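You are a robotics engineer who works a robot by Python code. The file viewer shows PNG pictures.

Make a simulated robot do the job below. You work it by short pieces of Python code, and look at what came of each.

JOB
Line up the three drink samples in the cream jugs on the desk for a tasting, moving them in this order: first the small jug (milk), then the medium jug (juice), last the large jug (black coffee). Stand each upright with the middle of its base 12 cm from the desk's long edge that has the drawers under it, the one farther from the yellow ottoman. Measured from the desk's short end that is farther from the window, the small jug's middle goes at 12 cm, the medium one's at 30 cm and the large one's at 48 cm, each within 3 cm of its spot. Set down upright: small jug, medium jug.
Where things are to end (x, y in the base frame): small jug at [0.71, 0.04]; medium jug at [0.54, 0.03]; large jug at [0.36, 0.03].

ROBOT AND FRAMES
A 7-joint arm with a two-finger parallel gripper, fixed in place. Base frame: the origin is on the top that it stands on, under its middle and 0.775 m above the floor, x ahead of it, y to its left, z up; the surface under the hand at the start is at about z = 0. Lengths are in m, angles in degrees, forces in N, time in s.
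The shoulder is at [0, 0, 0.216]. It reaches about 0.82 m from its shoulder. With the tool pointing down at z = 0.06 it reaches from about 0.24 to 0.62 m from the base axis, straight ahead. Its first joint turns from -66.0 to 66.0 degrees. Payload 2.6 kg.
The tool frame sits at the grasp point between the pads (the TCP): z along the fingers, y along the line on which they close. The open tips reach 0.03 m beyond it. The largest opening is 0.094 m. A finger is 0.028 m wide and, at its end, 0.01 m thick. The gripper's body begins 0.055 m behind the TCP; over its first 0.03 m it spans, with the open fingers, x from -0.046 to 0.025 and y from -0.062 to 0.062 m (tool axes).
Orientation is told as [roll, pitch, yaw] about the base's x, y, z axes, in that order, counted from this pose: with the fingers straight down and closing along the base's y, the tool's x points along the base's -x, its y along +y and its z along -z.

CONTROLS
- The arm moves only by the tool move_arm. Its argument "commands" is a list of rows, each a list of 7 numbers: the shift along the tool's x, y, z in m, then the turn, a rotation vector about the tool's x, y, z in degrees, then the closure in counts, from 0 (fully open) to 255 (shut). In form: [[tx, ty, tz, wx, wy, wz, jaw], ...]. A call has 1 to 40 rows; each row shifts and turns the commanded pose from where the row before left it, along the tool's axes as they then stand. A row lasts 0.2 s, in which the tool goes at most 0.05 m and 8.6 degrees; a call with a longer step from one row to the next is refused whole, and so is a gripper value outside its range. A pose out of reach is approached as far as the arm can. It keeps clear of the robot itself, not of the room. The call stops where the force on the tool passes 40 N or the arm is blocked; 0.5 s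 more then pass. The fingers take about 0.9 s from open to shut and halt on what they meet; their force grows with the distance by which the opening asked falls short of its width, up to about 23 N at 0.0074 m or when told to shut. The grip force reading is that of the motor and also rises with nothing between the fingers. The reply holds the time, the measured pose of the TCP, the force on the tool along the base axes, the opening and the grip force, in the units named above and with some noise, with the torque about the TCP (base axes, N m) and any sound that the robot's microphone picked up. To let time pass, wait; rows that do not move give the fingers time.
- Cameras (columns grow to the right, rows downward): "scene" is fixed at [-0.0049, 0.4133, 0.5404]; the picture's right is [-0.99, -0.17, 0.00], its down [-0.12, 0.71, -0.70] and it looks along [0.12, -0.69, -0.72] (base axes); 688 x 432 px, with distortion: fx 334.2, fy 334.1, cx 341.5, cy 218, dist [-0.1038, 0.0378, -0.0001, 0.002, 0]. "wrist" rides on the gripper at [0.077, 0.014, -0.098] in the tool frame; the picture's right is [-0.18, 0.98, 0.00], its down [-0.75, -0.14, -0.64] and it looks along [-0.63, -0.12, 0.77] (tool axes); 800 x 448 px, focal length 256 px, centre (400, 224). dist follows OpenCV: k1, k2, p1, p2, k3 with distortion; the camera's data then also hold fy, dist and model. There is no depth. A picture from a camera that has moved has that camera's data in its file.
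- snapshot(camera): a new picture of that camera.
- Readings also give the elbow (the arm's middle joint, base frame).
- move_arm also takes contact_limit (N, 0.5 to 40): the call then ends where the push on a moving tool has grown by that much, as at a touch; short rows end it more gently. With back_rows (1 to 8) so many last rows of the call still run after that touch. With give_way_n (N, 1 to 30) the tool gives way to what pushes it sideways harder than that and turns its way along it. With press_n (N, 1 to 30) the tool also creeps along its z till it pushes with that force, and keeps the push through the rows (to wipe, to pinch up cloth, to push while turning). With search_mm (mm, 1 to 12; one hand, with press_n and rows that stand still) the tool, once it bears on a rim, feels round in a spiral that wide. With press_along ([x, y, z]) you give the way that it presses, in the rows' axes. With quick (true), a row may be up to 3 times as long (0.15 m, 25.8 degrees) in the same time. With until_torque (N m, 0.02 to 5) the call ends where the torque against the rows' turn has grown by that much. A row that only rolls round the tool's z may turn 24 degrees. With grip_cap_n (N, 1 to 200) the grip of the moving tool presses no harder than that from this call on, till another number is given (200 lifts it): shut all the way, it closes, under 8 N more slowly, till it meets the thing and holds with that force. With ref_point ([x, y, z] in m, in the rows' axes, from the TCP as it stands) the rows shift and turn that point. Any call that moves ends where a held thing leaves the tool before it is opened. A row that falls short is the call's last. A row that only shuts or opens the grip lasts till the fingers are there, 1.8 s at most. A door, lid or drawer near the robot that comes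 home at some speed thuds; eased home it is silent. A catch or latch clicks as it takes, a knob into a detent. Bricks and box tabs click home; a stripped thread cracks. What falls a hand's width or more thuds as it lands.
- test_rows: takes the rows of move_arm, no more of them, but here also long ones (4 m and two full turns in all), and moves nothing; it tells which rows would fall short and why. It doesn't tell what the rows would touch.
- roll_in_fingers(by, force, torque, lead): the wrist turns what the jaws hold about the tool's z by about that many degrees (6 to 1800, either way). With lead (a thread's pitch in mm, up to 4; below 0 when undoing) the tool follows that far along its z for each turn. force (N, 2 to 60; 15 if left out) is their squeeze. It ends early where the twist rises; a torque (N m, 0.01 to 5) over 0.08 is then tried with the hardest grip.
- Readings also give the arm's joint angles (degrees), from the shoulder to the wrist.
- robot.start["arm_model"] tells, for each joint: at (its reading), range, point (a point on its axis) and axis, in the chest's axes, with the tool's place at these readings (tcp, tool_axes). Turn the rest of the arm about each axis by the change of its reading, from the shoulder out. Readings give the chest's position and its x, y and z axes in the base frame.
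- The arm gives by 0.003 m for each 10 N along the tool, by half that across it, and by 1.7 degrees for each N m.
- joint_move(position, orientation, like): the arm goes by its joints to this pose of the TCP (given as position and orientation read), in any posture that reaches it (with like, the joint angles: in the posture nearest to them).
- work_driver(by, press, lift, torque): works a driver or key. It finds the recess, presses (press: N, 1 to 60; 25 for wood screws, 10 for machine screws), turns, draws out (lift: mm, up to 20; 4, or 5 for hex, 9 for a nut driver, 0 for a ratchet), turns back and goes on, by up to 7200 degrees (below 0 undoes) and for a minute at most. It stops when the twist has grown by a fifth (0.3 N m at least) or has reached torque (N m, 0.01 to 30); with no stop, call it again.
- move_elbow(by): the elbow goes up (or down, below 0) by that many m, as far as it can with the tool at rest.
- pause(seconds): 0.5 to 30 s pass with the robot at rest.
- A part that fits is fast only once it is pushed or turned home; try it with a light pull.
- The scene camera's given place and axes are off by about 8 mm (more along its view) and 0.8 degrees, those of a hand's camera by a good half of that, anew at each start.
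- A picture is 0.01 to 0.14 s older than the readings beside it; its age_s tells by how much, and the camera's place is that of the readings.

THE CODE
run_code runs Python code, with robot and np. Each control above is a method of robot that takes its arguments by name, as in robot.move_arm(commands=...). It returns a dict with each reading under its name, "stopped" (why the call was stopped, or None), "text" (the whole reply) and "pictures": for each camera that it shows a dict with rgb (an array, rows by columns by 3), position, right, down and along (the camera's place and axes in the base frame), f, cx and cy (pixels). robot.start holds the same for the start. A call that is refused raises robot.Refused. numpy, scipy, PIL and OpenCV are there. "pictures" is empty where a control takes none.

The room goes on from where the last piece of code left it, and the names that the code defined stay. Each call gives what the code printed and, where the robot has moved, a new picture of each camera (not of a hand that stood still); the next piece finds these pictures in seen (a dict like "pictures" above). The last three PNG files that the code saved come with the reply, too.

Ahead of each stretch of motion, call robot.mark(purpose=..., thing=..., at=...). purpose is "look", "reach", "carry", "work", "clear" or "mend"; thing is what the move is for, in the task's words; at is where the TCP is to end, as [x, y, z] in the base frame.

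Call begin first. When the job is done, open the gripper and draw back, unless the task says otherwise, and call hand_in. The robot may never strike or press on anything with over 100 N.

Request:
begin()

```text
The code runs in /workdir/runs/start0.
clock: 0.0
position: [0.382, -0.0532, 0.268]
orientation: [-0.1, 0.0, 0.0]
wrist_force: [-0.3, -0.6, 0.8]
torque: [0.01, 0.04, 0.02]
width: 0.094
grip_force: 0.0
joint angles: [5.5, 9.6, -2.7, 94.6, -26.3, 90.4, -35.0]
elbow: [0.0781, -0.0073, 0.5153]
chest position: [-0.0009, -0.0002, 0.2151]
chest axes: [[1.0, 0.0, 0.0], [0.0, 1.0, 0.0], [0.0, 0.0, 1.0]]
at 0 s; pictures: scene, wrist
```

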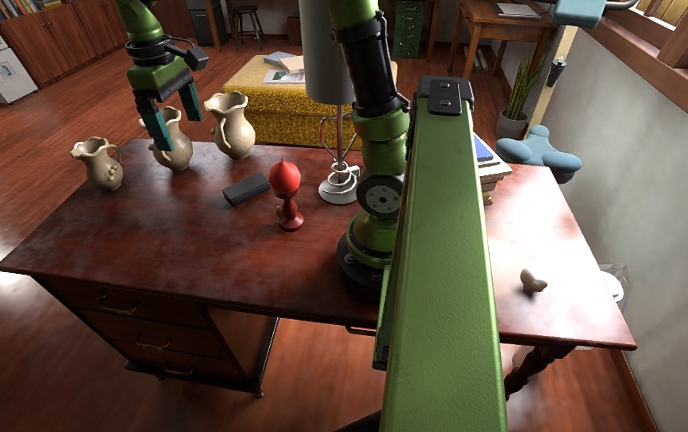

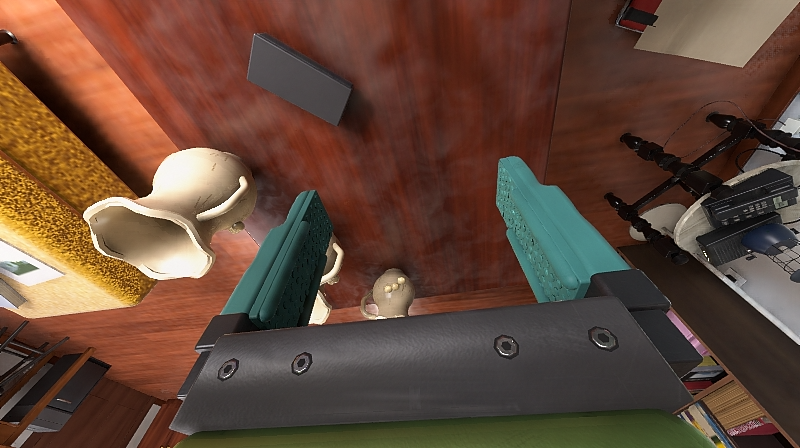

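```python
import numpy as np, cv2
from PIL import Image
S=robot.start
for k,v in S.items():
    if k not in('pictures',): print(k, v)
for c,p in S['pictures'].items():
    print(c,{k:v for k,v in p.items() if k!='rgb'})
sc=S['pictures']['scene']['rgb']; wr=S['pictures']['wrist']['rgb']
Image.fromarray(sc[60:230,50:320]).resize((1350,850),Image.BICUBIC).save('a.png')
Image.fromarray(wr).resize((1600,896),Image.BICUBIC).save('b.png')
Image.fromarray(sc).resize((1376,864),Image.BICUBIC).save('c.png')
```

```text
stopped None
text clock: 0.0
position: [0.382, -0.0532, 0.268]
orientation: [-0.1, 0.0, 0.0]
wrist_force: [-0.3, -0.6, 0.8]
torque: [0.01, 0.04, 0.02]
width: 0.094
grip_force: 0.0
joint angles: [5.5, 9.6, -2.7, 94.6, -26.3, 90.4, -35.0]
elbow: [0.0781, -0.0073, 0.5153]
chest position: [-0.0009, -0.0002, 0.2151]
chest axes: [[1.0, 0.0, 0.0], [0.0, 1.0, 0.0], [0.0, 0.0, 1.0]]
clock 0.0
position [0.382, -0.0532, 0.268]
orientation [-0.1, 0.0, 0.0]
wrist_force [-0.3, -0.6, 0.8]
torque [0.01, 0.04, 0.02]
width 0.094
grip_force 0.0
joint angles [5.5, 9.6, -2.7, 94.6, -26.3, 90.4, -35.0]
elbow [0.0781, -0.0073, 0.5153]
chest position [-0.0009, -0.0002, 0.2151]
chest axes [[1.0, 0.0, 0.0], [0.0, 1.0, 0.0], [0.0, 0.0, 1.0]]
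arm_model {'at': [5.49, 9.55, -2.72, 94.61, -26.28, 90.43, -35.03], 'range': [[-64.0, 64.0], [-84.0, 118.0], [-147.0, 147.0], [2.0, 147.0], [-164.0, 164.0], [-164.0, 164.0], [-172.0, 172.0]], 'point': [[0.0, 0.0, -0.116], [0.0, 0.0, 0.0], [0.0154, -0.0015, 0.0917], [0.0783, -0.0089, 0.3011], [0.1803, -0.0235, 0.3038], [0.3825, -0.0529, 0.2522], [0.3825, -0.0529, 0.1872]], 'axis': [[0.0, 0.0, -1.0], [0.0957, 0.9954, 0.0], [0.1652, -0.0159, 0.9861], [0.1421, 0.9898, -0.0079], [0.9595, -0.1397, -0.2446], [0.497, 0.7091, -0.5002], [0.0, 0.0, -1.0]], 'slides': [False, False, False, False, False, False, False], 'tcp': [0.3825, -0.0529, 0.0522], 'tool_axes': [[-1.0, 0.0, 0.0], [0.0, 1.0, 0.0], [0.0, 0.0, -1.0]]}
scene {'position': array([-0.0049,  0.4133,  0.5404]), 'right': array([-0.9851, -0.1721,  0.    ]), 'down': array([-0.1234,  0.7062, -0.6972]), 'along': array([ 0.12  , -0.6868, -0.7169]), 'f': 334.2, 'cx': 341.5, 'cy': 218.0, 'fy': 334.1, 'dist': array([-1.038e-01,  3.780e-02, -1.000e-04,  2.000e-03,  0.000e+00]), 'model': 'radial', 'age_s': 0.03}
wrist {'position': array([ 0.3057, -0.0388,  0.3662]), 'right': array([ 1.830e-01,  9.831e-01, -2.000e-04]), 'down': array([ 0.7547, -0.1404,  0.6409]), 'along': array([ 0.6301, -0.1175, -0.7676]), 'f': 256.0, 'cx': 400.0, 'cy': 224.0, 'age_s': 0.031}
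at 0 s; pictures: a.png, b.png, c.png
```

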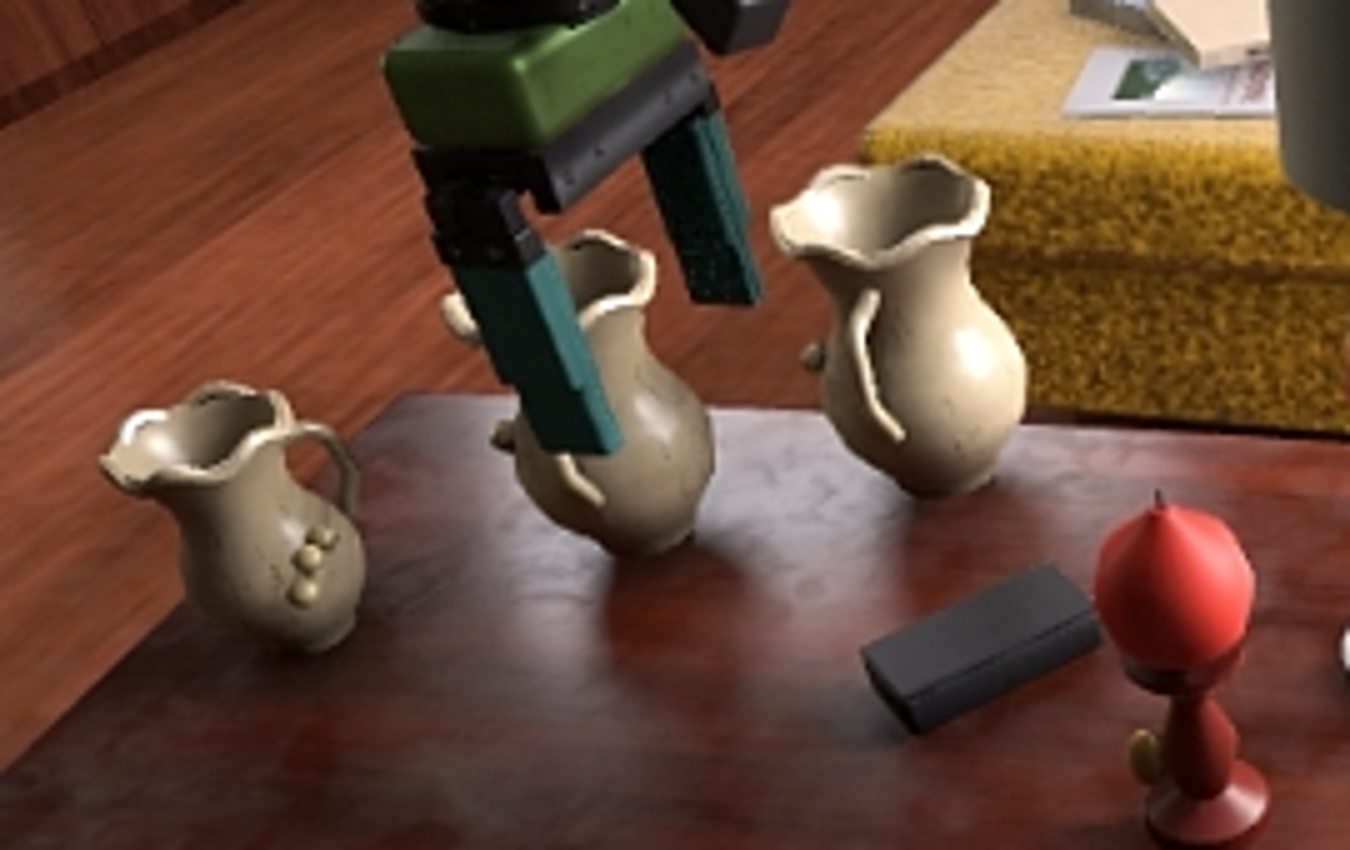

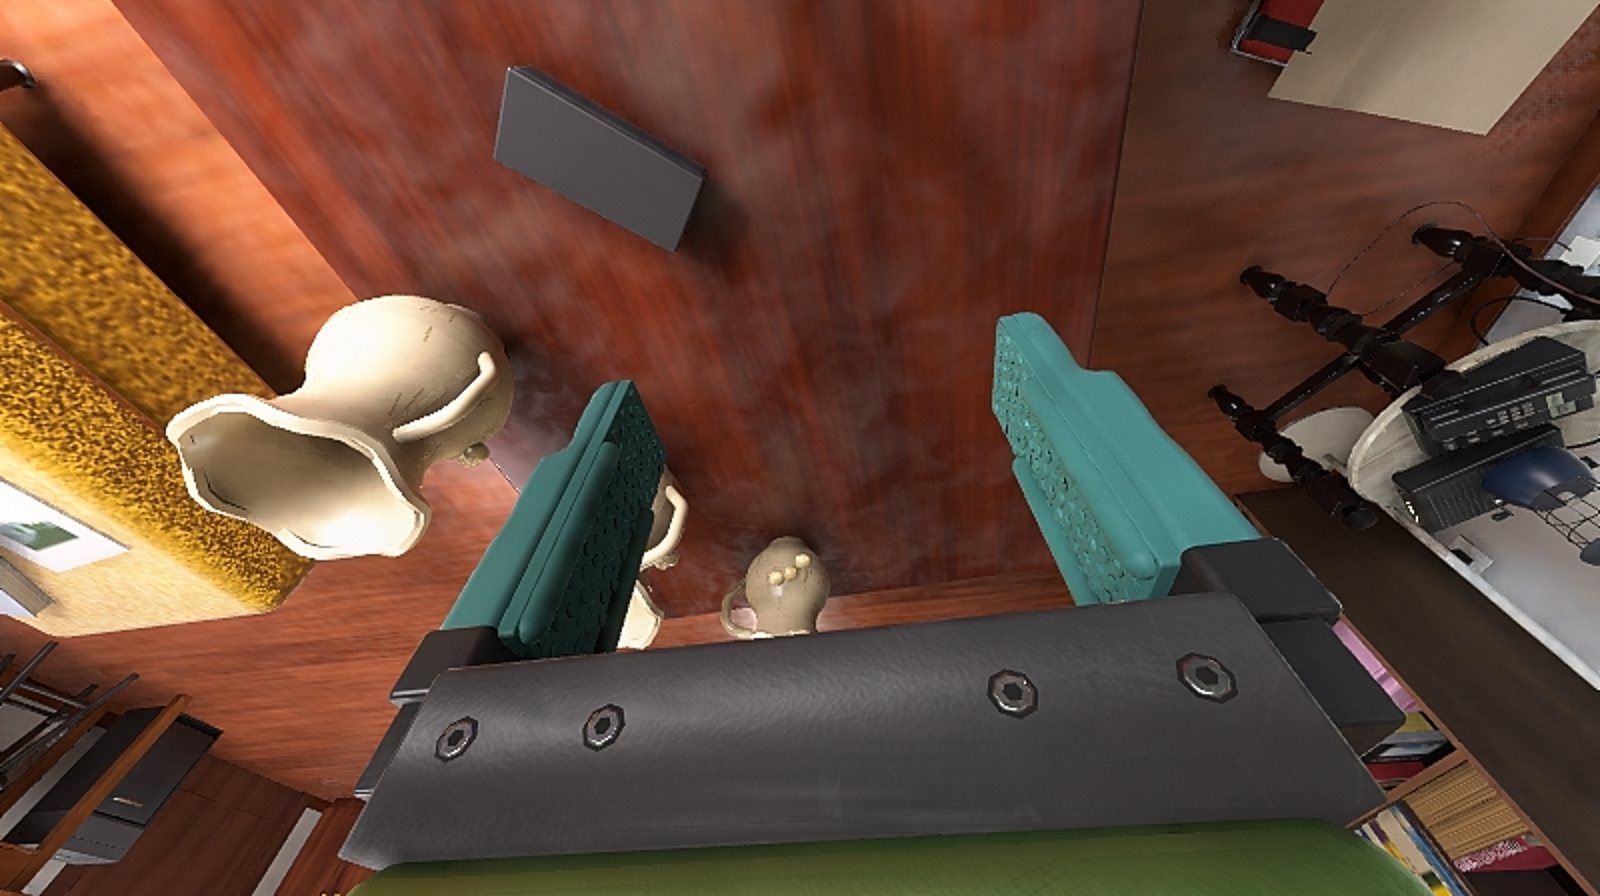

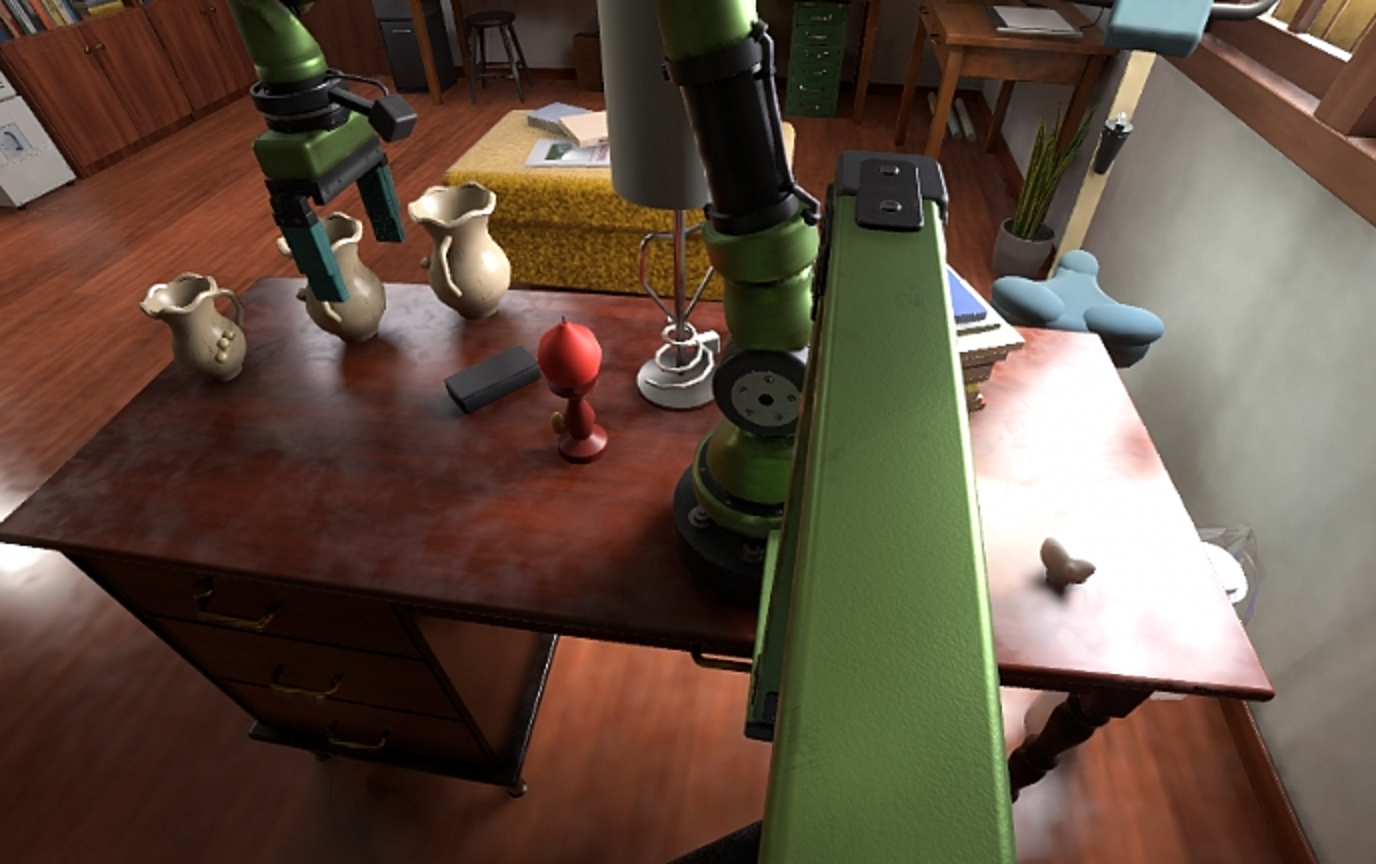

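```python
def ray(p,u,v):
    if 'dist' in p:
        K=np.array([[p['f'],0,p['cx']],[0,p['fy'],p['cy']],[0,0,1]])
        x,y=cv2.undistortPointsIter(np.array([[[u,v]]],float),K,np.array(p['dist']),None,None,(3,100,1e-9))[0,0]
    else:
        x=(u-p['cx'])/p['f']; y=(v-p['cy'])/p['f']
    d=np.array(p['along'])+x*np.array(p['right'])+y*np.array(p['down'])
    return np.array(p['position']),d/np.linalg.norm(d)
def onz(p,u,v,z=0):
    o,d=ray(p,u,v); return o+d*(z-o[2])/d[2]
def proj(p,P):
    P=np.atleast_2d(P)-np.array(p['position'])
    z=P@np.array(p['along']); x=P@np.array(p['right'])/z; y=P@np.array(p['down'])/z
    if 'dist' in p:
        k1,k2,p1,p2,k3=p['dist']; r2=x*x+y*y; k=1+k1*r2+k2*r2*r2
        x,y=x*k+2*p1*x*y+p2*(r2+2*x*x), y*k+p1*(r2+2*y*y)+2*p2*x*y
    return np.c_[p['cx']+p['f']*x,p['cy']+p.get('fy',p['f'])*y]
def tri(obs):
    A=np.zeros((3,3));b=np.zeros(3);rs=[]
    for p,u,v in obs:
        o,d=ray(p,u,v);M=np.eye(3)-np.outer(d,d);A+=M;b+=M@o;rs.append((o,M))
    X=np.linalg.solve(A,b)
    return X,[round(float(np.linalg.norm(M@(X-o))),4) for o,M in rs]
np.set_printoptions(precision=4,suppress=True)
s0=S['pictures']['scene'];w0=S['pictures']['wrist']
def A(x,y): return (50+(x+.5)/5-.5,60+(y+.5)/5-.5)
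print('desk corners', onz(s0,*A(403,394)), onz(s0,0,263),onz(s0,0,268), onz(s0,636,346),onz(s0,549,166),onz(s0,200,298),onz(s0,370,320))
print('wrist edges',onz(w0,571,0),onz(w0,545,180),onz(w0,520,285),onz(w0,340,308),onz(w0,60,5),onz(w0,175,147))
print('box corners',)
for a,b in [((862,650),(678,250)),((1053,565),(510,67)),((905,703),(705,172))]:
    print(tri([(s0,*A(*a)),(w0,b[0]/2,b[1]/2)]))
print('bases front',onz(s0,*A(325,652)),onz(s0,*A(655,557)),onz(s0,*A(955,495)))
print('large handle low', tri([(s0,*A(900,437)),(w0,485/2,357/2)]))
print('large handle top', tri([(s0,*A(872,294)),(w0,398/2,434/2)]))
print('large bead', tri([(s0,*A(810,355)),(w0,478/2,453/2)]))
print('med handle low', tri([(s0,*A(600,500)),(w0,668/2,490/2)]))
for a,b in [((303,592),(803,561)),((310,558),(790,572)),((323,540),(775,578))]:
    print('small beads',tri([(s0,*A(*a)),(w0,b[0]/2,b[1]/2)]))
print('large belly', tri([(s0,*A(924,385)),(w0,410/2,385/2)]))
print('small belly', tri([(s0,*A(274,565)),(w0,788/2,580/2)]))
```

```text
desk corners [ 0.7954 -0.332   0.    ] [0.7828 0.1537 0.    ] [0.7708 0.1647 0.    ] [-0.4661  0.1117  0.    ] [-0.4461 -0.4016  0.    ] [0.3103 0.1465 0.    ] [-0.0065  0.1327  0.    ]
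wrist edges [0.3311 0.1437 0.    ] [0.5577 0.1545 0.    ] [0.8391 0.1457 0.    ] [ 0.8543 -0.2977  0.    ] [ 0.2337 -0.4015  0.    ] [ 0.3981 -0.397  -0.    ]
box corners
(array([ 0.4063, -0.1506, -0.003 ]), [0.0075, 0.0075])
(array([ 0.2985, -0.1859,  0.0405]), [0.0027, 0.0027])
(array([ 0.3639, -0.1153, -0.0004]), [0.0049, 0.0049])
bases front [ 0.6818 -0.1027  0.    ] [ 0.544  -0.2038  0.    ] [ 0.401  -0.2826  0.    ]
large handle low (array([ 0.4636, -0.3358, -0.0052]), [0.0047, 0.0047])
large handle top (array([ 0.4876, -0.3896,  0.0571]), [0.0024, 0.0024])
large bead (array([ 0.538 , -0.3782,  0.0189]), [0.0067, 0.0067])
med handle low (array([ 0.5919, -0.2187,  0.0285]), [0.0142, 0.0142])
small beads (array([ 0.6927, -0.1106,  0.0439]), [0.0146, 0.0146])
small beads (array([ 0.6896, -0.1224,  0.0573]), [0.0147, 0.0147])
small beads (array([ 0.694 , -0.1378,  0.0576]), [0.0157, 0.0157])
large belly (array([ 0.4955, -0.442 , -0.0365]), [0.0009, 0.0009])
small belly (array([ 0.7277, -0.132 ,  0.0398]), [0.0133, 0.0133])
at 0 s; pictures: none, as the robot has not moved
```

```python
from scipy.spatial.transform import Rotation as Ro
R0=np.diag([-1.,1,-1])
def Rof(o): return Ro.from_euler('xyz',o,degrees=True).as_matrix()@R0
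def oof(R): return Ro.from_matrix(R@R0.T).as_euler('xyz',degrees=True)
def crop(p,x0,y0,x1,y1,s,pts=None,name='a.png',lines=None,grid=0):
    im=cv2.resize(np.ascontiguousarray(p['rgb'][y0:y1,x0:x1]),None,fx=s,fy=s,interpolation=cv2.INTER_CUBIC)
    T=lambda q:(int(round((q[0]-x0+.5)*s-.5)),int(round((q[1]-y0+.5)*s-.5)))
    if grid:
        for x in range((x0//grid+1)*grid,x1,grid):
            cv2.line(im,T((x,y0)),T((x,y0+8/s)),(255,255,0),1);cv2.putText(im,str(x),(T((x,y0))[0]-12,24),0,.4,(255,255,0),1)
        for y in range((y0//grid+1)*grid,y1,grid):
            cv2.line(im,T((x0,y)),T((x0+8/s,y)),(255,255,0),1);cv2.putText(im,str(y),(12,T((x0,y))[1]+4),0,.4,(255,255,0),1)
    if pts is not None:
        for q in proj(p,pts): cv2.circle(im,T(q),2,(0,255,255),-1)
    for L in (lines or []):
        q=proj(p,L)
        cv2.polylines(im,[np.array([T(a) for a in q],np.int32)],False,(0,255,0),1)
    Image.fromarray(im).save(name)
P=np.array(S['position']);R=Rof(S['orientation'])
tips=np.array([[x,y,.03] for x in(-.014,.014) for y in(-.057,-.047,.047,.057)])@R.T+P
print(tips,proj(s0,tips),proj(w0,tips))
th=np.linspace(0,2*np.pi,60)
crop(s0,110,50,230,170,8,tips,'a.png',grid=10)
crop(w0,240,120,600,340,4,tips,'b.png',grid=20)
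crop(s0,0,100,688,400,2,None,'c.png',lines=[np.c_[r*np.cos(th),r*np.sin(th),0*th+z] for r,z in((.08,0),(.04,.216))]+[np.array([[0,0,0],[0,0,.216],S['elbow']])])
```

```text
[[ 0.396  -0.1103  0.2381]
 [ 0.396  -0.1003  0.2381]
 [ 0.396  -0.0063  0.2379]
 [ 0.396   0.0037  0.2379]
 [ 0.368  -0.1103  0.2381]
 [ 0.368  -0.1003  0.2381]
 [ 0.368  -0.0063  0.2379]
 [ 0.368   0.0037  0.2379]] [[184.0593 110.2019]
 [181.4545 112.7327]
 [154.1321 139.5955]
 [150.8885 142.8218]
 [197.0094 111.0367]
 [194.5155 113.595 ]
 [168.3107 140.7946]
 [165.1948 144.0669]] [[315.9918 217.8696]
 [330.8824 215.5958]
 [482.0118 192.5181]
 [499.3809 189.8658]
 [296.8531 180.0711]
 [313.4042 177.2171]
 [483.0213 147.9691]
 [502.7079 144.5744]]
at 0 s; pictures: a.png, b.png, c.png
```

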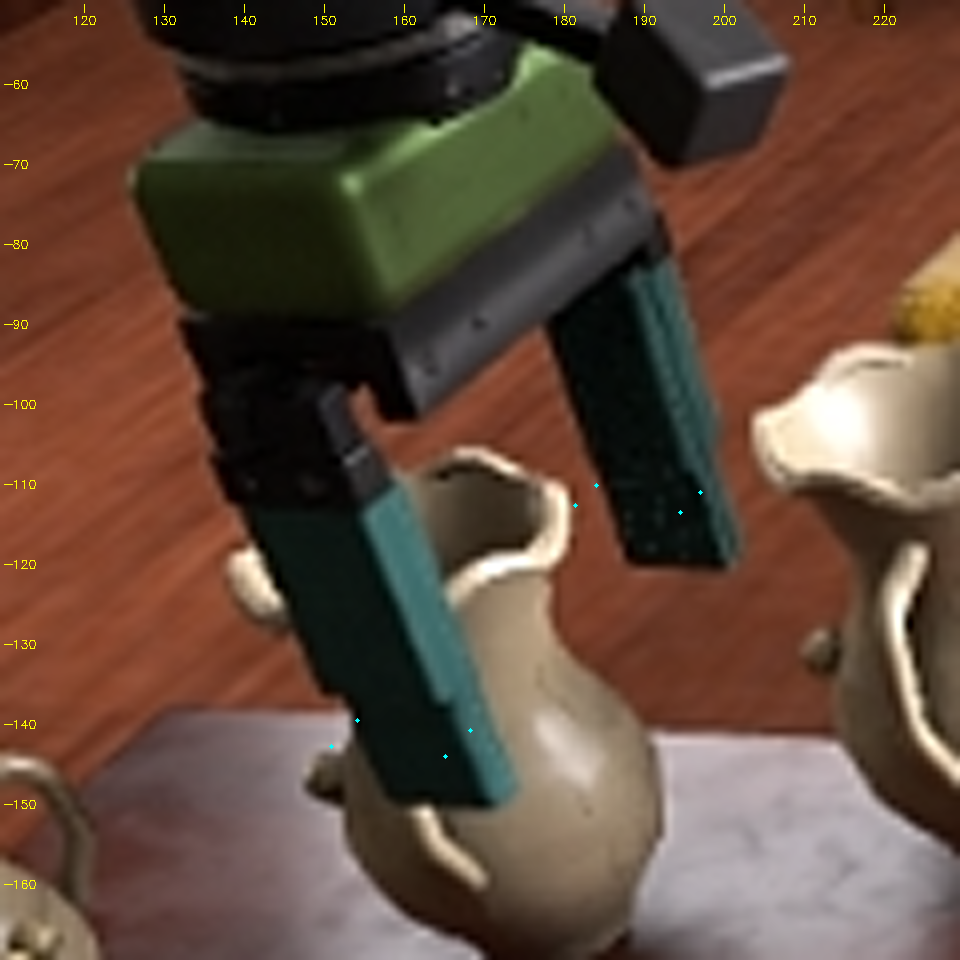

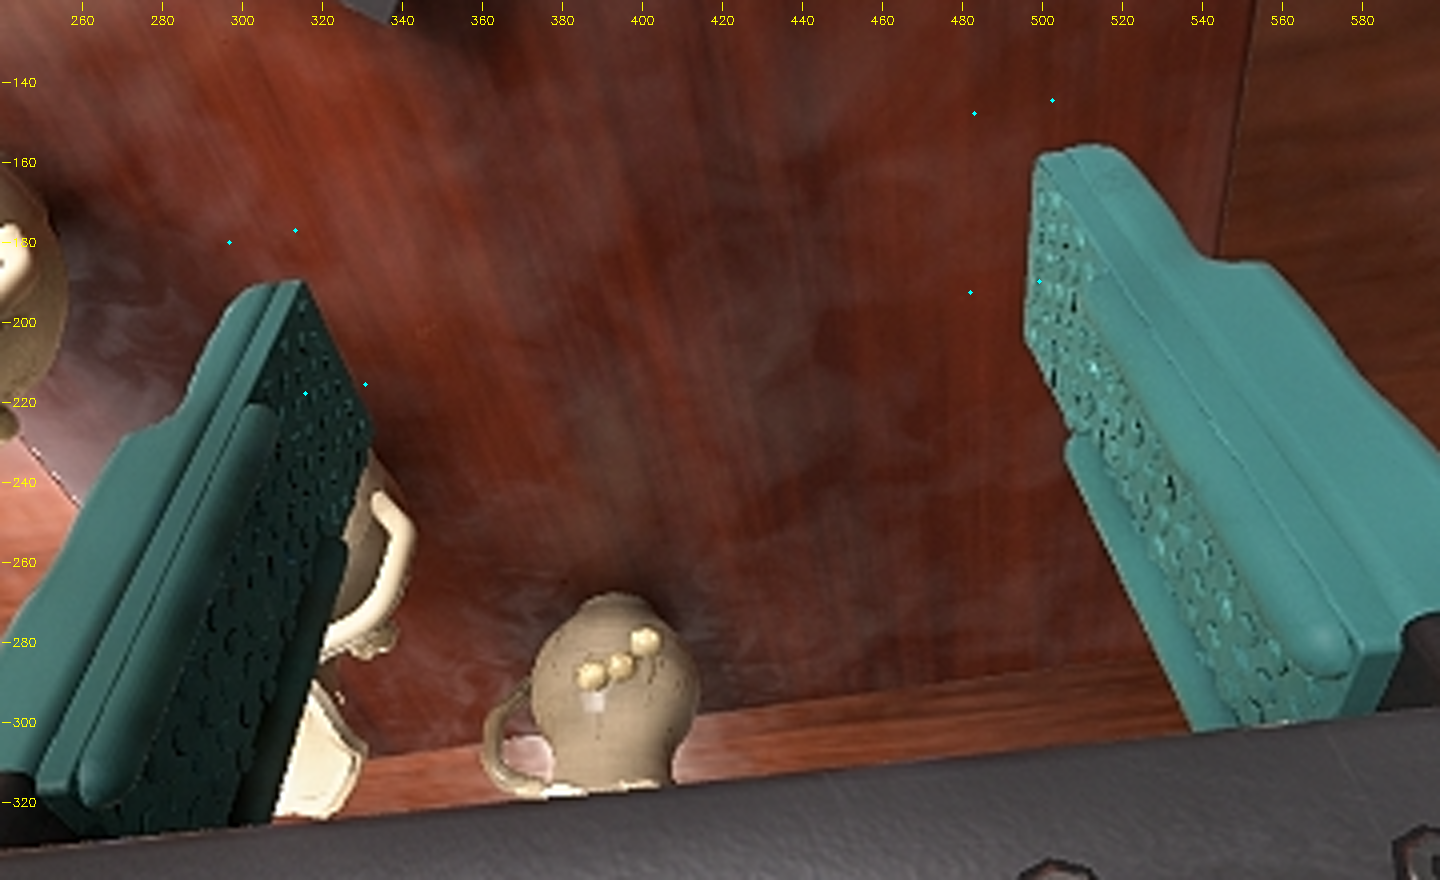

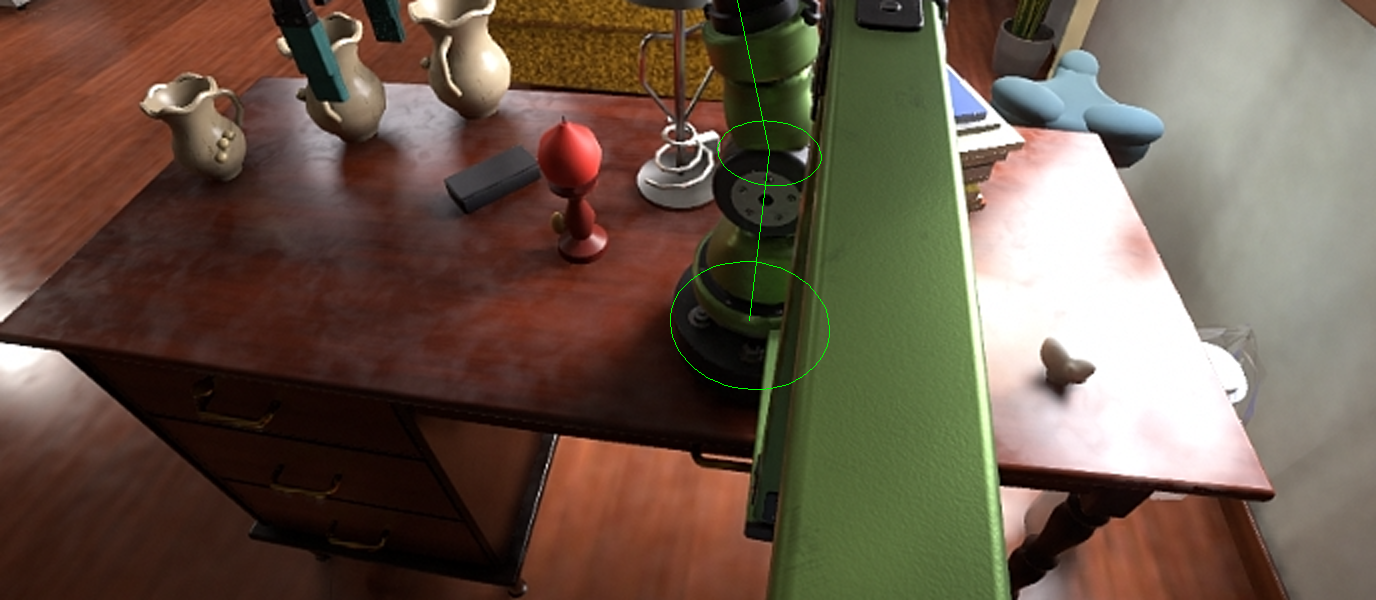

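```python
def snap(cam,n=4):
    ps=[robot.snapshot(camera=cam) for _ in range(n)]
    p=dict(ps[-1]['pictures'][cam])
    p['rgb']=np.mean([q['pictures'][cam]['rgb'] for q in ps],0).round().astype(np.uint8)
    for k in('position','right','down','along'): p[k]=np.mean([q['pictures'][cam][k] for q in ps],0)
    return p,ps[-1]
s0,r=snap('scene');w0,r=snap('wrist')
print(r['text'])
crop(s0,60,125,140,200,12,None,'a.png',grid=10)
crop(s0,195,85,285,215,8,None,'b.png',grid=10)
crop(w0,70,20,370,300,4,None,'c.png',grid=20)
```

```text
taken
at 0 s; pictures: a.png, b.png, c.png
```

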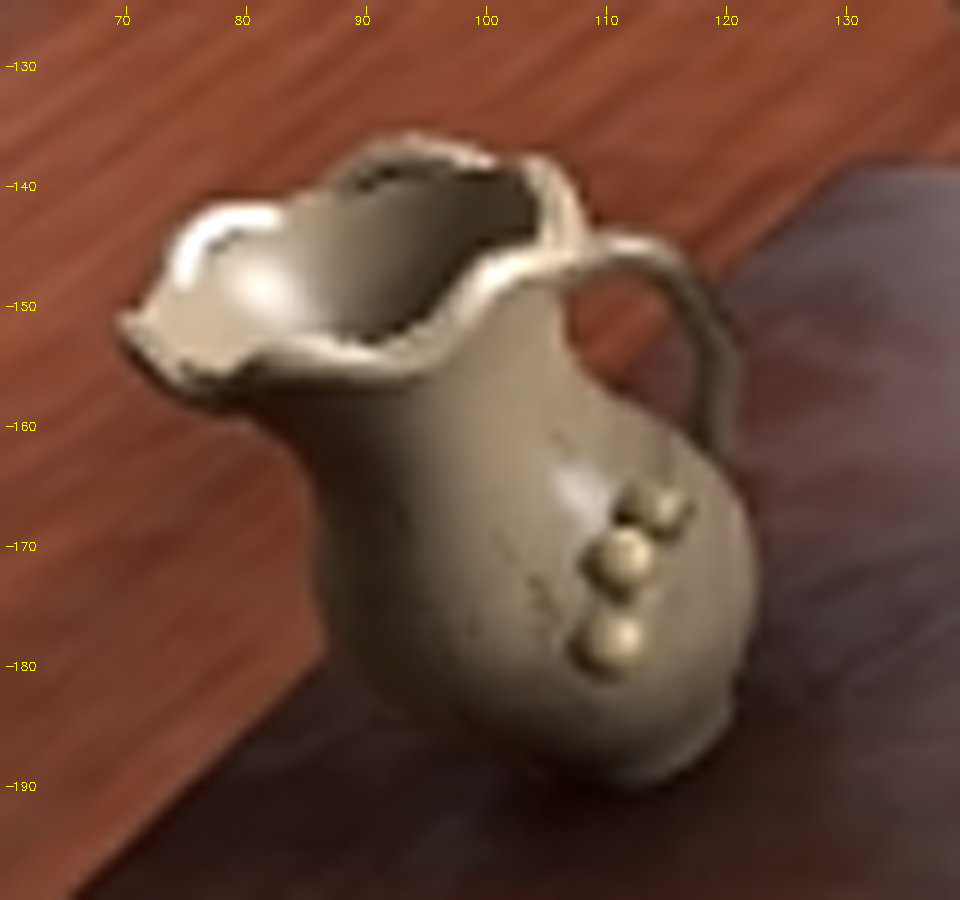

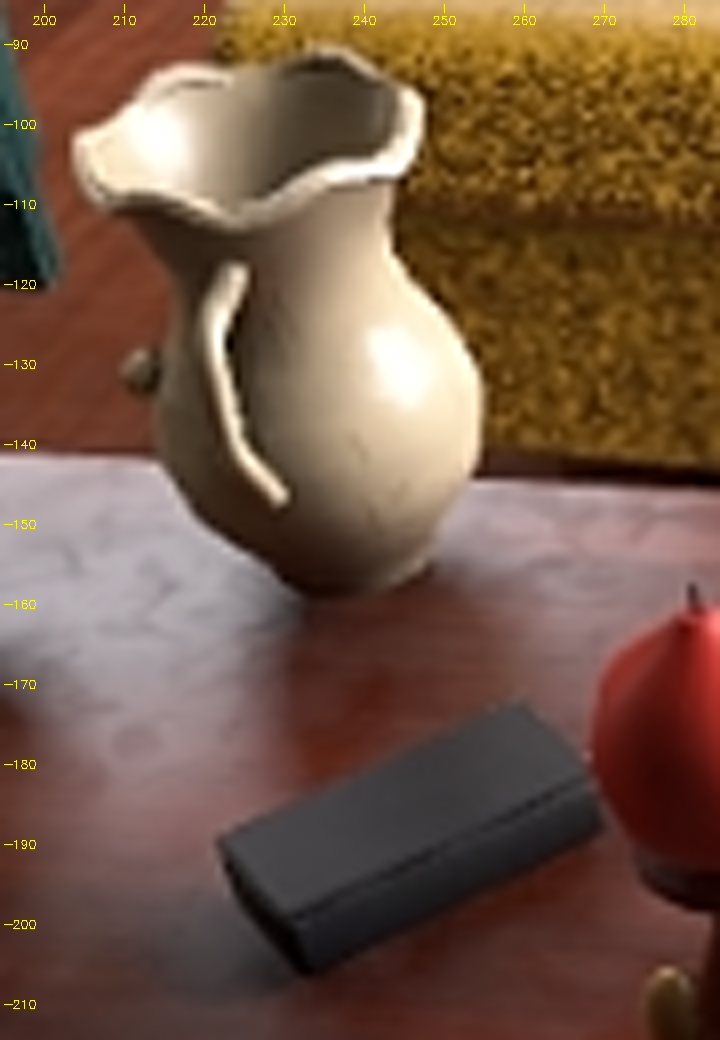

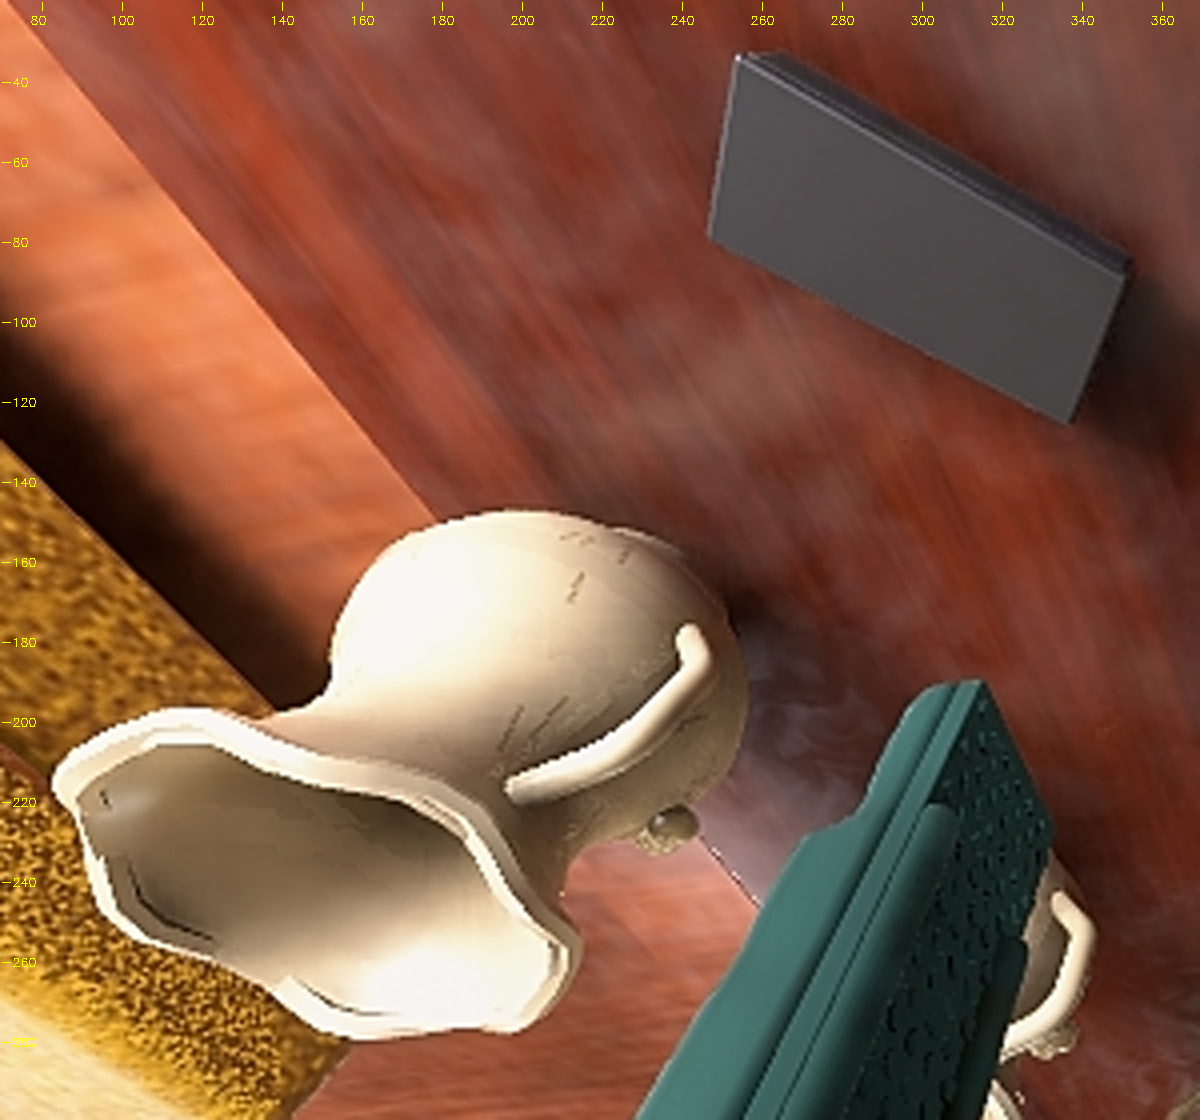

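```python
from scipy.optimize import least_squares
from scipy.ndimage import map_coordinates, gaussian_filter
def C(x0,y0,s): return lambda x,y:(x0+(x+.5)/s-.5,y0+(y+.5)/s-.5)
def edgepts(p,a,b,n=8,w=4):
    im=gaussian_filter(p['rgb'].astype(float),(.7,.7,0));a=np.array(a,float);b=np.array(b,float)
    t=(b-a)/np.linalg.norm(b-a);nn=np.array([-t[1],t[0]]);out=[]
    for f in np.linspace(0,1,n):
        c=a+(b-a)*f;ss=np.arange(-w,w+.01,.1)
        pr=0
        for k in range(-3,4):
            q=c+k*t+ss[:,None]*nn
            pr=pr+np.stack([map_coordinates(im[...,ch],[q[:,1],q[:,0]],order=3,mode='nearest') for ch in range(3)],1)
        g=np.linalg.norm(np.gradient(pr,axis=0),axis=1)
        out.append(c+ss[g.argmax()]*nn)
    return np.array(out)
E={}
E['s_end']=edgepts(s0,(8,255),(60,204),5)
E['s_far']=np.r_[edgepts(s0,(134,138),(146,139),2),edgepts(s0,(198,141),(210,141.5),2),edgepts(s0,(520,165),(543,166),2)]
E['s_near']=np.r_[edgepts(s0,(6,271),(26,274),2),edgepts(s0,(285,318),(340,325),3),edgepts(s0,(580,346),(628,349),3)]
E['s_win']=edgepts(s0,(575,225),(630,335),5)
E['w_far']=edgepts(w0,(78,27),(172,142),5)
E['w_near']=edgepts(w0,(570,8),(546,175),5)
E['w_end']=np.r_[edgepts(w0,(420,297.5),(520,286),4),edgepts(w0,(338,308),(355,306),2)]
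for k,v in E.items():
    p=s0 if k[0]=='s' else w0
    print(k,v.round(1).tolist(),[onz(p,*q)[:2].round(3).tolist() for q in v])
crop(s0,0,220,120,300,8,None,'a.png',grid=10)
crop(s0,250,0,430,320,3,None,'b.png',grid=20)
```

```text
s_end [[7.2, 254.1], [20.7, 242.0], [34.0, 229.5], [47.1, 216.8], [60.2, 204.2]] [[0.789, 0.131], [0.789, 0.095], [0.789, 0.057], [0.791, 0.015], [0.792, -0.03]]
s_far [[134.0, 138.5], [146.0, 138.6], [198.0, 141.4], [210.0, 141.7], [520.0, 163.9], [543.0, 166.0]] [[0.782, -0.333], [0.742, -0.338], [0.565, -0.346], [0.527, -0.35], [-0.365, -0.395], [-0.429, -0.398]]
s_near [[5.9, 271.7], [25.9, 274.7], [285.0, 317.7], [312.5, 321.4], [340.0, 324.8], [580.0, 345.4], [604.2, 343.5], [627.9, 350.3]] [[0.75, 0.17], [0.7, 0.169], [0.142, 0.155], [0.092, 0.153], [0.044, 0.151], [-0.368, 0.125], [-0.412, 0.115], [-0.449, 0.122]]
s_win [[577.2, 223.9], [591.0, 251.4], [604.7, 278.9], [617.9, 306.7], [630.9, 334.6]] [[-0.454, -0.179], [-0.459, -0.098], [-0.463, -0.027], [-0.465, 0.035], [-0.466, 0.091]]
w_far [[77.5, 27.4], [101.2, 56.0], [124.9, 84.6], [148.6, 113.2], [172.2, 141.8]] [[0.253, -0.402], [0.281, -0.4], [0.313, -0.399], [0.349, -0.397], [0.39, -0.395]]
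w_near [[568.4, 7.8], [564.2, 49.8], [558.1, 91.5], [551.6, 133.2], [543.7, 174.7]] [[0.337, 0.142], [0.377, 0.146], [0.423, 0.148], [0.479, 0.151], [0.547, 0.151]]
w_end [[420.0, 297.6], [453.3, 293.4], [486.5, 288.5], [520.3, 288.7], [338.1, 308.6], [355.0, 306.2]] [[0.846, -0.09], [0.844, -0.009], [0.839, 0.07], [0.854, 0.148], [0.856, -0.303], [0.853, -0.257]]
at 0 s; pictures: a.png, b.png
```

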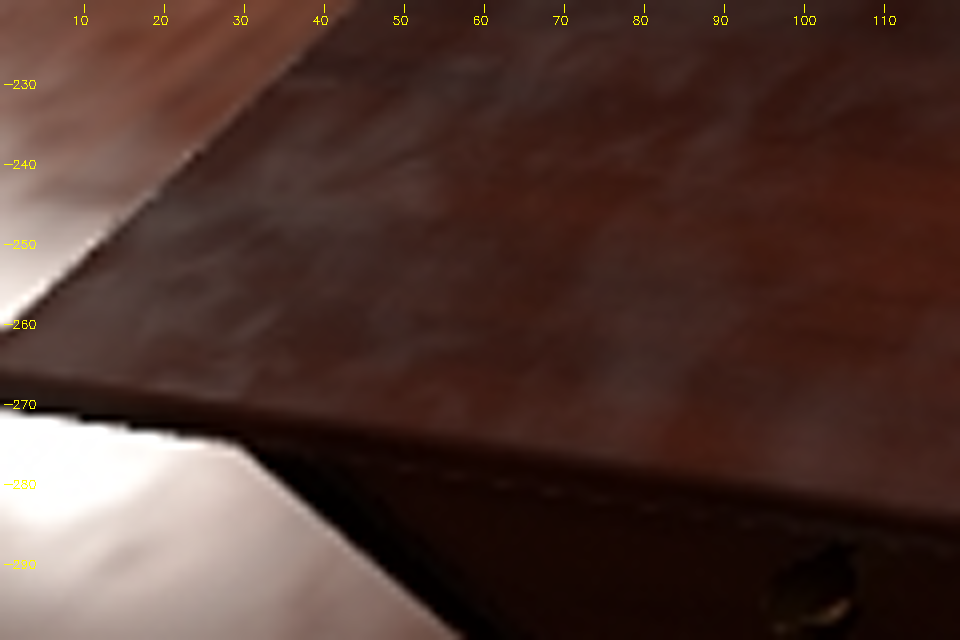

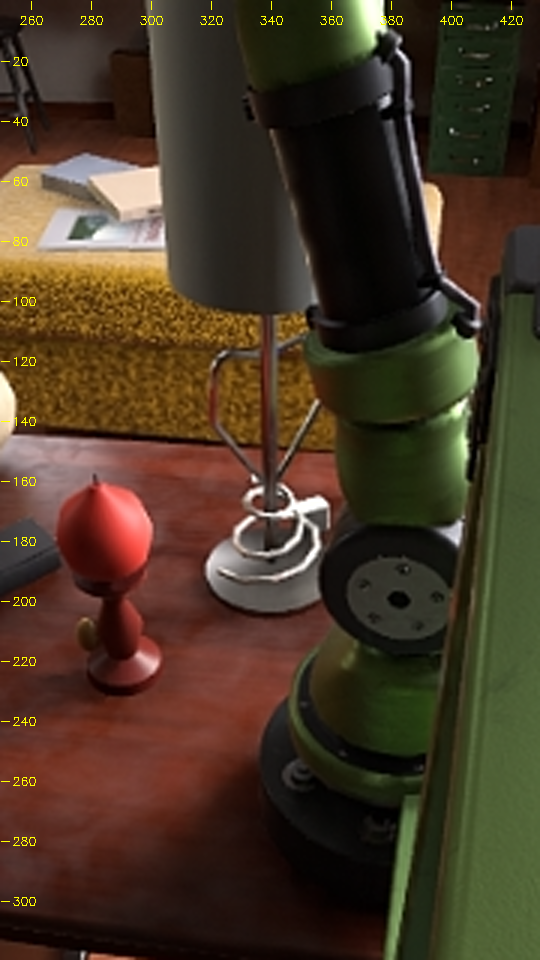

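```python
def corr(p,x):
    q=dict(p);M=np.c_[p['right'],p['down'],p['along']]
    q['position']=np.array(p['position'])+M@x[:3]
    M=M@Ro.from_rotvec(x[3:6]).as_matrix()
    q['right'],q['down'],q['along']=M.T
    return q
sb=C(195,85,8);wc=C(70,20,4);sa=C(60,125,12);wf=C(240,120,4);sf=C(110,50,8)
PIC={'s0':s0,'w0':w0}
TR={'b1':[('s0',sb(218,843)),('w0',wc(1072,424))],
'b2':[('s0',sb(289,920)),('w0',wc(1124,279))],
'b3':[('s0',sb(522,700)),('w0',wc(709,236))],
'b2b':[('s0',sb(310,975)),('w0',wc(1133,259))],
'Lhl':[('s0',sb(281,497)),('w0',wc(688,632))],
'Lht':[('s0',sb(238,270)),('w0',wc(513,792))],
'Lb':[('s0',sb(143,370)),('w0',wc(675,826))],
'sb1':[('s0',sa(610,645)),('w0',wf(646,641))],
'sb2':[('s0',sa(620,562)),('w0',wf(621,665))],
'sb3':[('s0',sa(655,508)),('w0',wf(592,676))]}
KN=[('s0',sf(387,802),(.396,.0037,.238)),('s0',sf(497,808),(.368,.0037,.238)),('s0',sf(520,782),(.368,-.0063,.238)),
('s0',sf(627,562),(.396,-.1003,.238)),('s0',sf(728,570),(.368,-.1003,.238)),
('w0',wf(1037,155),(.368,-.0063,.238)),('w0',wf(1024,340),(.396,-.0063,.238)),('w0',wf(301,281),(.368,-.1003,.238)),('w0',wf(374,435),(.396,-.1003,.238))]
ED=[('s0','end',E['s_end']),('s0','end',np.array([A(403,394)])),('s0','far',E['s_far']),('s0','nearlow',E['s_near'][[0,1,2,3,4,5,7]]),('s0','win',np.r_[E['s_win'],[[549,166]]]),
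('w0','far',E['w_far']),('w0','near',E['w_near'][1:4]),('w0','end',E['w_end'][[0,1,2,4,5]])]
def solve(verbose=True):
    names=list(TR)
    X0=np.array([tri([(PIC[k],*uv) for k,uv in TR[n]])[0] for n in names])
    x0=np.r_[np.zeros(12),0.03,.83,-.41,.135,-.46,.015,0,0,0,X0.ravel()]
    def cams(x): return {k:corr(p,x[:6] if k[0]=='s' else x[6:12]) for k,p in PIC.items()}
    def res(x,parts=False):
        c=cams(x);r={}
        r['prior']=np.r_[x[:3]/[.006,.006,.012],x[3:6]/.012,x[6:9]/[.004,.004,.007],x[9:12]/.007,(x[17]-.015)/.005,x[18:21]/[.001,.001,.003]]
        X=x[21:].reshape(-1,3)
        for n,Q in zip(names,X):
            r[n]=np.concatenate([(proj(c[k],Q)[0]-uv)/.6 for k,uv in TR[n]])
        d=dict(zip(names,X))
        r['box']=np.array([d['b2b'][2],d['b1'][2]-d['b2'][2],d['b3'][2]-d['b2'][2],*(d['b2']-d['b2b'])[:2]])/.0015
        r['kn']=np.concatenate([(proj(c[k],np.array(Q)+[x[18],x[19]*np.sign(Q[1]+.053),x[20]])[0]-uv)/(1 if k[0]=='s' else 2) for k,uv,Q in KN])
        a=x[12];ex=np.array([np.cos(a),np.sin(a),0]);ey=np.array([-np.sin(a),np.cos(a),0])
        for i,(k,e,pts) in enumerate(ED):
            ax,off,z={'end':(ex,x[13],0),'far':(ey,x[14],0),'near':(ey,x[15],0),'nearlow':(ey,x[15],-x[17]),'win':(ex,x[16],0)}[e]
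            r['e%d'%i+e]=np.array([(onz(c[k],*q,z)@ax-off)/.003 for q in pts])
        return r if parts else np.concatenate(list(r.values()))
    o=least_squares(res,x0,loss='soft_l1',x_scale=.01)
    x=o.x
    if verbose:
        print('scene',x[:3],np.degrees(x[3:6]),'wrist',x[6:9],np.degrees(x[9:12]),'desk',x[12:18],'f',x[18:21])
        rr=res(x,True)
        for n,Q in zip(names,x[21:].reshape(-1,3)): print(n,Q,rr[n].round(1))
        for k in rr:
            if k not in names: print(k,rr[k].round(1))
    return x,cams(x)
X,CC=solve()
a=X[12];ex=np.array([np.cos(a),np.sin(a),0]);ey=np.array([-np.sin(a),np.cos(a),0])
for d in(.12,.3,.48): print((X[13]-d)*ex+(X[15]-.12)*ey)
```

```text
scene [-0.0017 -0.0021 -0.0041] [ 0.8169 -0.6667  0.1592] wrist [-0.0046 -0.0074  0.0072] [-0.2553  0.0908  0.2074] desk [ 0.04    0.8302 -0.4028  0.1237 -0.4555  0.0172] f [0.0001 0.0005 0.0015]
b1 [ 0.4015 -0.1411  0.026 ] [-0.2  0.1 -0.1 -0.1]
b2 [ 0.3645 -0.1121  0.0259] [ 0.  -0.2 -0.2 -0. ]
b3 [ 0.332  -0.2245  0.0261] [0.2 0.1 0.  0.1]
b2b [ 0.3643 -0.1128  0.0008] [0.1 0.9 0.  0.1]
Lhl [ 0.4318 -0.2763  0.0609] [-0.1  0.  -0.  -0. ]
Lht [ 0.4356 -0.2928  0.1358] [-0.2  0.1 -0.1 -0. ]
Lb [ 0.4848 -0.2985  0.0924] [-0.1  0.  -0.  -0. ]
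sb1 [ 0.6967 -0.1136  0.0492] [0.2 0.2 0.1 0.2]
sb2 [ 0.6957 -0.1255  0.0622] [0.3 0.3 0.1 0.3]
sb3 [ 0.6952 -0.1393  0.0666] [0.1 0.1 0.  0.1]
prior [-0.3 -0.4 -0.3  1.2 -1.   0.2 -1.1 -1.8  1.  -0.6  0.2  0.5  0.4  0.1
  0.5  0.5]
box [0.6 0.1 0.1 0.1 0.5]
kn [-0.4 -0.2 -0.   0.2  0.1  0.2 -0.1 -0.3  0.1 -0.5 -0.3  0.  -0.2 -0.2
  0.1 -0.3  0.2 -0.1]
e0end [-0.  -0.3 -0.2  0.1  0.3]
e1end [-0.1]
e2far [ 1.   0.   0.3 -0.3 -0.   0.1]
e3nearlow [-0.7 -0.5  2.4  2.5  2.4 -0.8 -0.8]
e4win [ 0.3  0.  -0.3 -0.   0.3 -0.4]
e5far [-0.2 -0.2 -0.1 -0.2 -0.2]
e6near [-0.2 -0.1 -0.2]
e7end [ 0.1  0.4 -0.1  0.  -0.1]
[0.7095 0.0321 0.    ]
[0.5296 0.0249 0.    ]
[0.3498 0.0177 0.    ]
at 0 s; pictures: none, as the robot has not moved
```

```python
from scipy.interpolate import CubicSpline
SIL={'L':[('w0',[wc(*q) for q in [(272,714),(300,708),(325,695),(332,665),(338,625),(355,580),(390,541),(440,520),(500,510),(560,513),(610,527),(650,536),(690,562),(725,610),(745,665),(746,720),(728,765),(690,800),(630,832),(590,845),(570,862),(560,895)]]),
('s0',[sb(*q) for q in [(392,190),(390,220),(395,255),(415,282),(450,315),(475,360),(484,410),(475,465),(445,520),(432,555),(400,582),(340,597),(290,585),(265,558),(215,530),(175,485),(158,430),(163,370),(175,320),(175,280),(155,245),(135,215)]])]}
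zk=np.linspace(0,.18,13)
def sild(cam,uv,c,prof,H):
    o,d=ray(cam,*uv)
    t0=(np.r_[c,H/2]-o)@d
    t=t0+np.linspace(-.15,.15,400)
    if abs(d[2])>1e-3: t=np.r_[t,-o[2]/d[2]]
    Q=o+t[:,None]*d
    z=np.clip(Q[:,2],0,H);dr=np.hypot(Q[:,0]-c[0],Q[:,1]-c[1])-prof(z)
    return (dr+5*np.abs(Q[:,2]-z)).min()
def res(x):
    pr=CubicSpline(zk,x[2:])
    return np.r_[[sild(CC[k],uv,x[:2],pr,.175)/.001 for k,L in SIL['L'] for uv in L],np.diff(x[2:],2)/.008]
o=least_squares(res,np.r_[.43,-.32,.033,.038,.048,.055,.058,.055,.048,.04,.033,.032,.035,.042,.05],x_scale=.01)
print(o.x[:2],np.c_[zk,o.x[2:]],o.fun.round(1))
cL=o.x[:2];PR=CubicSpline(zk,o.x[2:])
SIL['S']=[('s0',[sa(*q) for q in [(560,300),(570,350),(610,395),(680,430),(735,485),(760,560),(750,640),(730,720),(690,765),(640,787),(325,640),(312,560),(312,490),(290,445)]]),
('w0',[wf(*q) for q in [(552,770),(548,745),(532,700),(538,655),(570,615),(615,592),(650,605),(685,645),(700,690),(692,725),(675,755)]])]
SIL['M']=[('s0',[sf(*q) for q in [(552,590),(558,630),(585,670),(625,700),(655,750),(664,800),(655,855),(632,895),(625,935),(420,930),(375,890),(347,840),(345,770)]]),('s0',[A(655,557),A(615,553)]),
('w0',[wf(*q) for q in [(380,458),(400,490)]])]
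J={'L':(cL,1)}
for n,c0 in(('S',(.73,-.13,.75)),('M',(.58,-.24,.87))):
    f=lambda x:np.array([sild(CC[k],uv,x[:2],lambda z:x[2]*PR(z/x[2]),.175*x[2])/.001 for k,L in SIL[n] for uv in L])
    o=least_squares(f,c0,x_scale=.01);print(n,o.x,o.fun.round(1));J[n]=(o.x[:2],o.x[2])
def rings(n,zs=(0,.06,.125,.175)):
    c,s=J[n];return [np.c_[c[0]+s*PR(z)*np.cos(th),c[1]+s*PR(z)*np.sin(th),0*th+z*s] for z in zs]
allr=rings('L')+rings('M')+rings('S')
crop(CC['s0'],60,80,270,200,6,None,'a.png',lines=allr)
crop(CC['w0'],70,130,430,330,4,None,'b.png',lines=allr)
print('candle',onz(CC['s0'],291,222),'lamp',onz(CC['s0'],339,190,.005))
```

```text
[ 0.4417 -0.3322] [[0.     0.0282]
 [0.015  0.0353]
 [0.03   0.0472]
 [0.045  0.0547]
 [0.06   0.0567]
 [0.075  0.0534]
 [0.09   0.0462]
 [0.105  0.0386]
 [0.12   0.0363]
 [0.135  0.0401]
 [0.15   0.0437]
 [0.165  0.0475]
 [0.18   0.0513]] [ 0.4 -0.3 -0.4 -0.5 -0.2  0.4  0.9  0.  -0.2  0.1  0.1  0.1 -0.5  1.1
  0.6  0.4  0.2 -0.9 -0.   0.3  0.7  0.7 -0.4 -0.1 -0.  -0.1  1.3  0.2
 -0.6 -0.5  0.5  0.1 -0.6 -0.4  0.2 -0.8 -0.1 -0.  -0.5 -0.6  0.3 -0.2
 -0.6  0.   0.6 -0.6 -0.7 -0.7 -0.5 -0.   0.7  0.8 -0.   0.  -0. ]
S [ 0.7367 -0.1376  0.7671] [ 0.4  0.2 -0.9  0.6  0.4 -0.1  0.2 -0.8 -0.3 -0.8 -0.1  0.   0.2 -0.6
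  0.7 -0.1 -1.2 -0.7  1.6  0.3  0.1 -0.7  0.2  0.7  0.7]
M [ 0.5924 -0.2502  0.9306] [ 1.1  1.8 -0.1  1.1 -0.7 -1.3 -0.7 -1.5 -0.2  1.8  0.3  0.2 -0.3  1.5
 -1.9  0.5 -0.9]
candle [ 0.211  -0.0884  0.    ] lamp [ 0.1221 -0.212   0.005 ]
at 0 s; pictures: a.png, b.png
```

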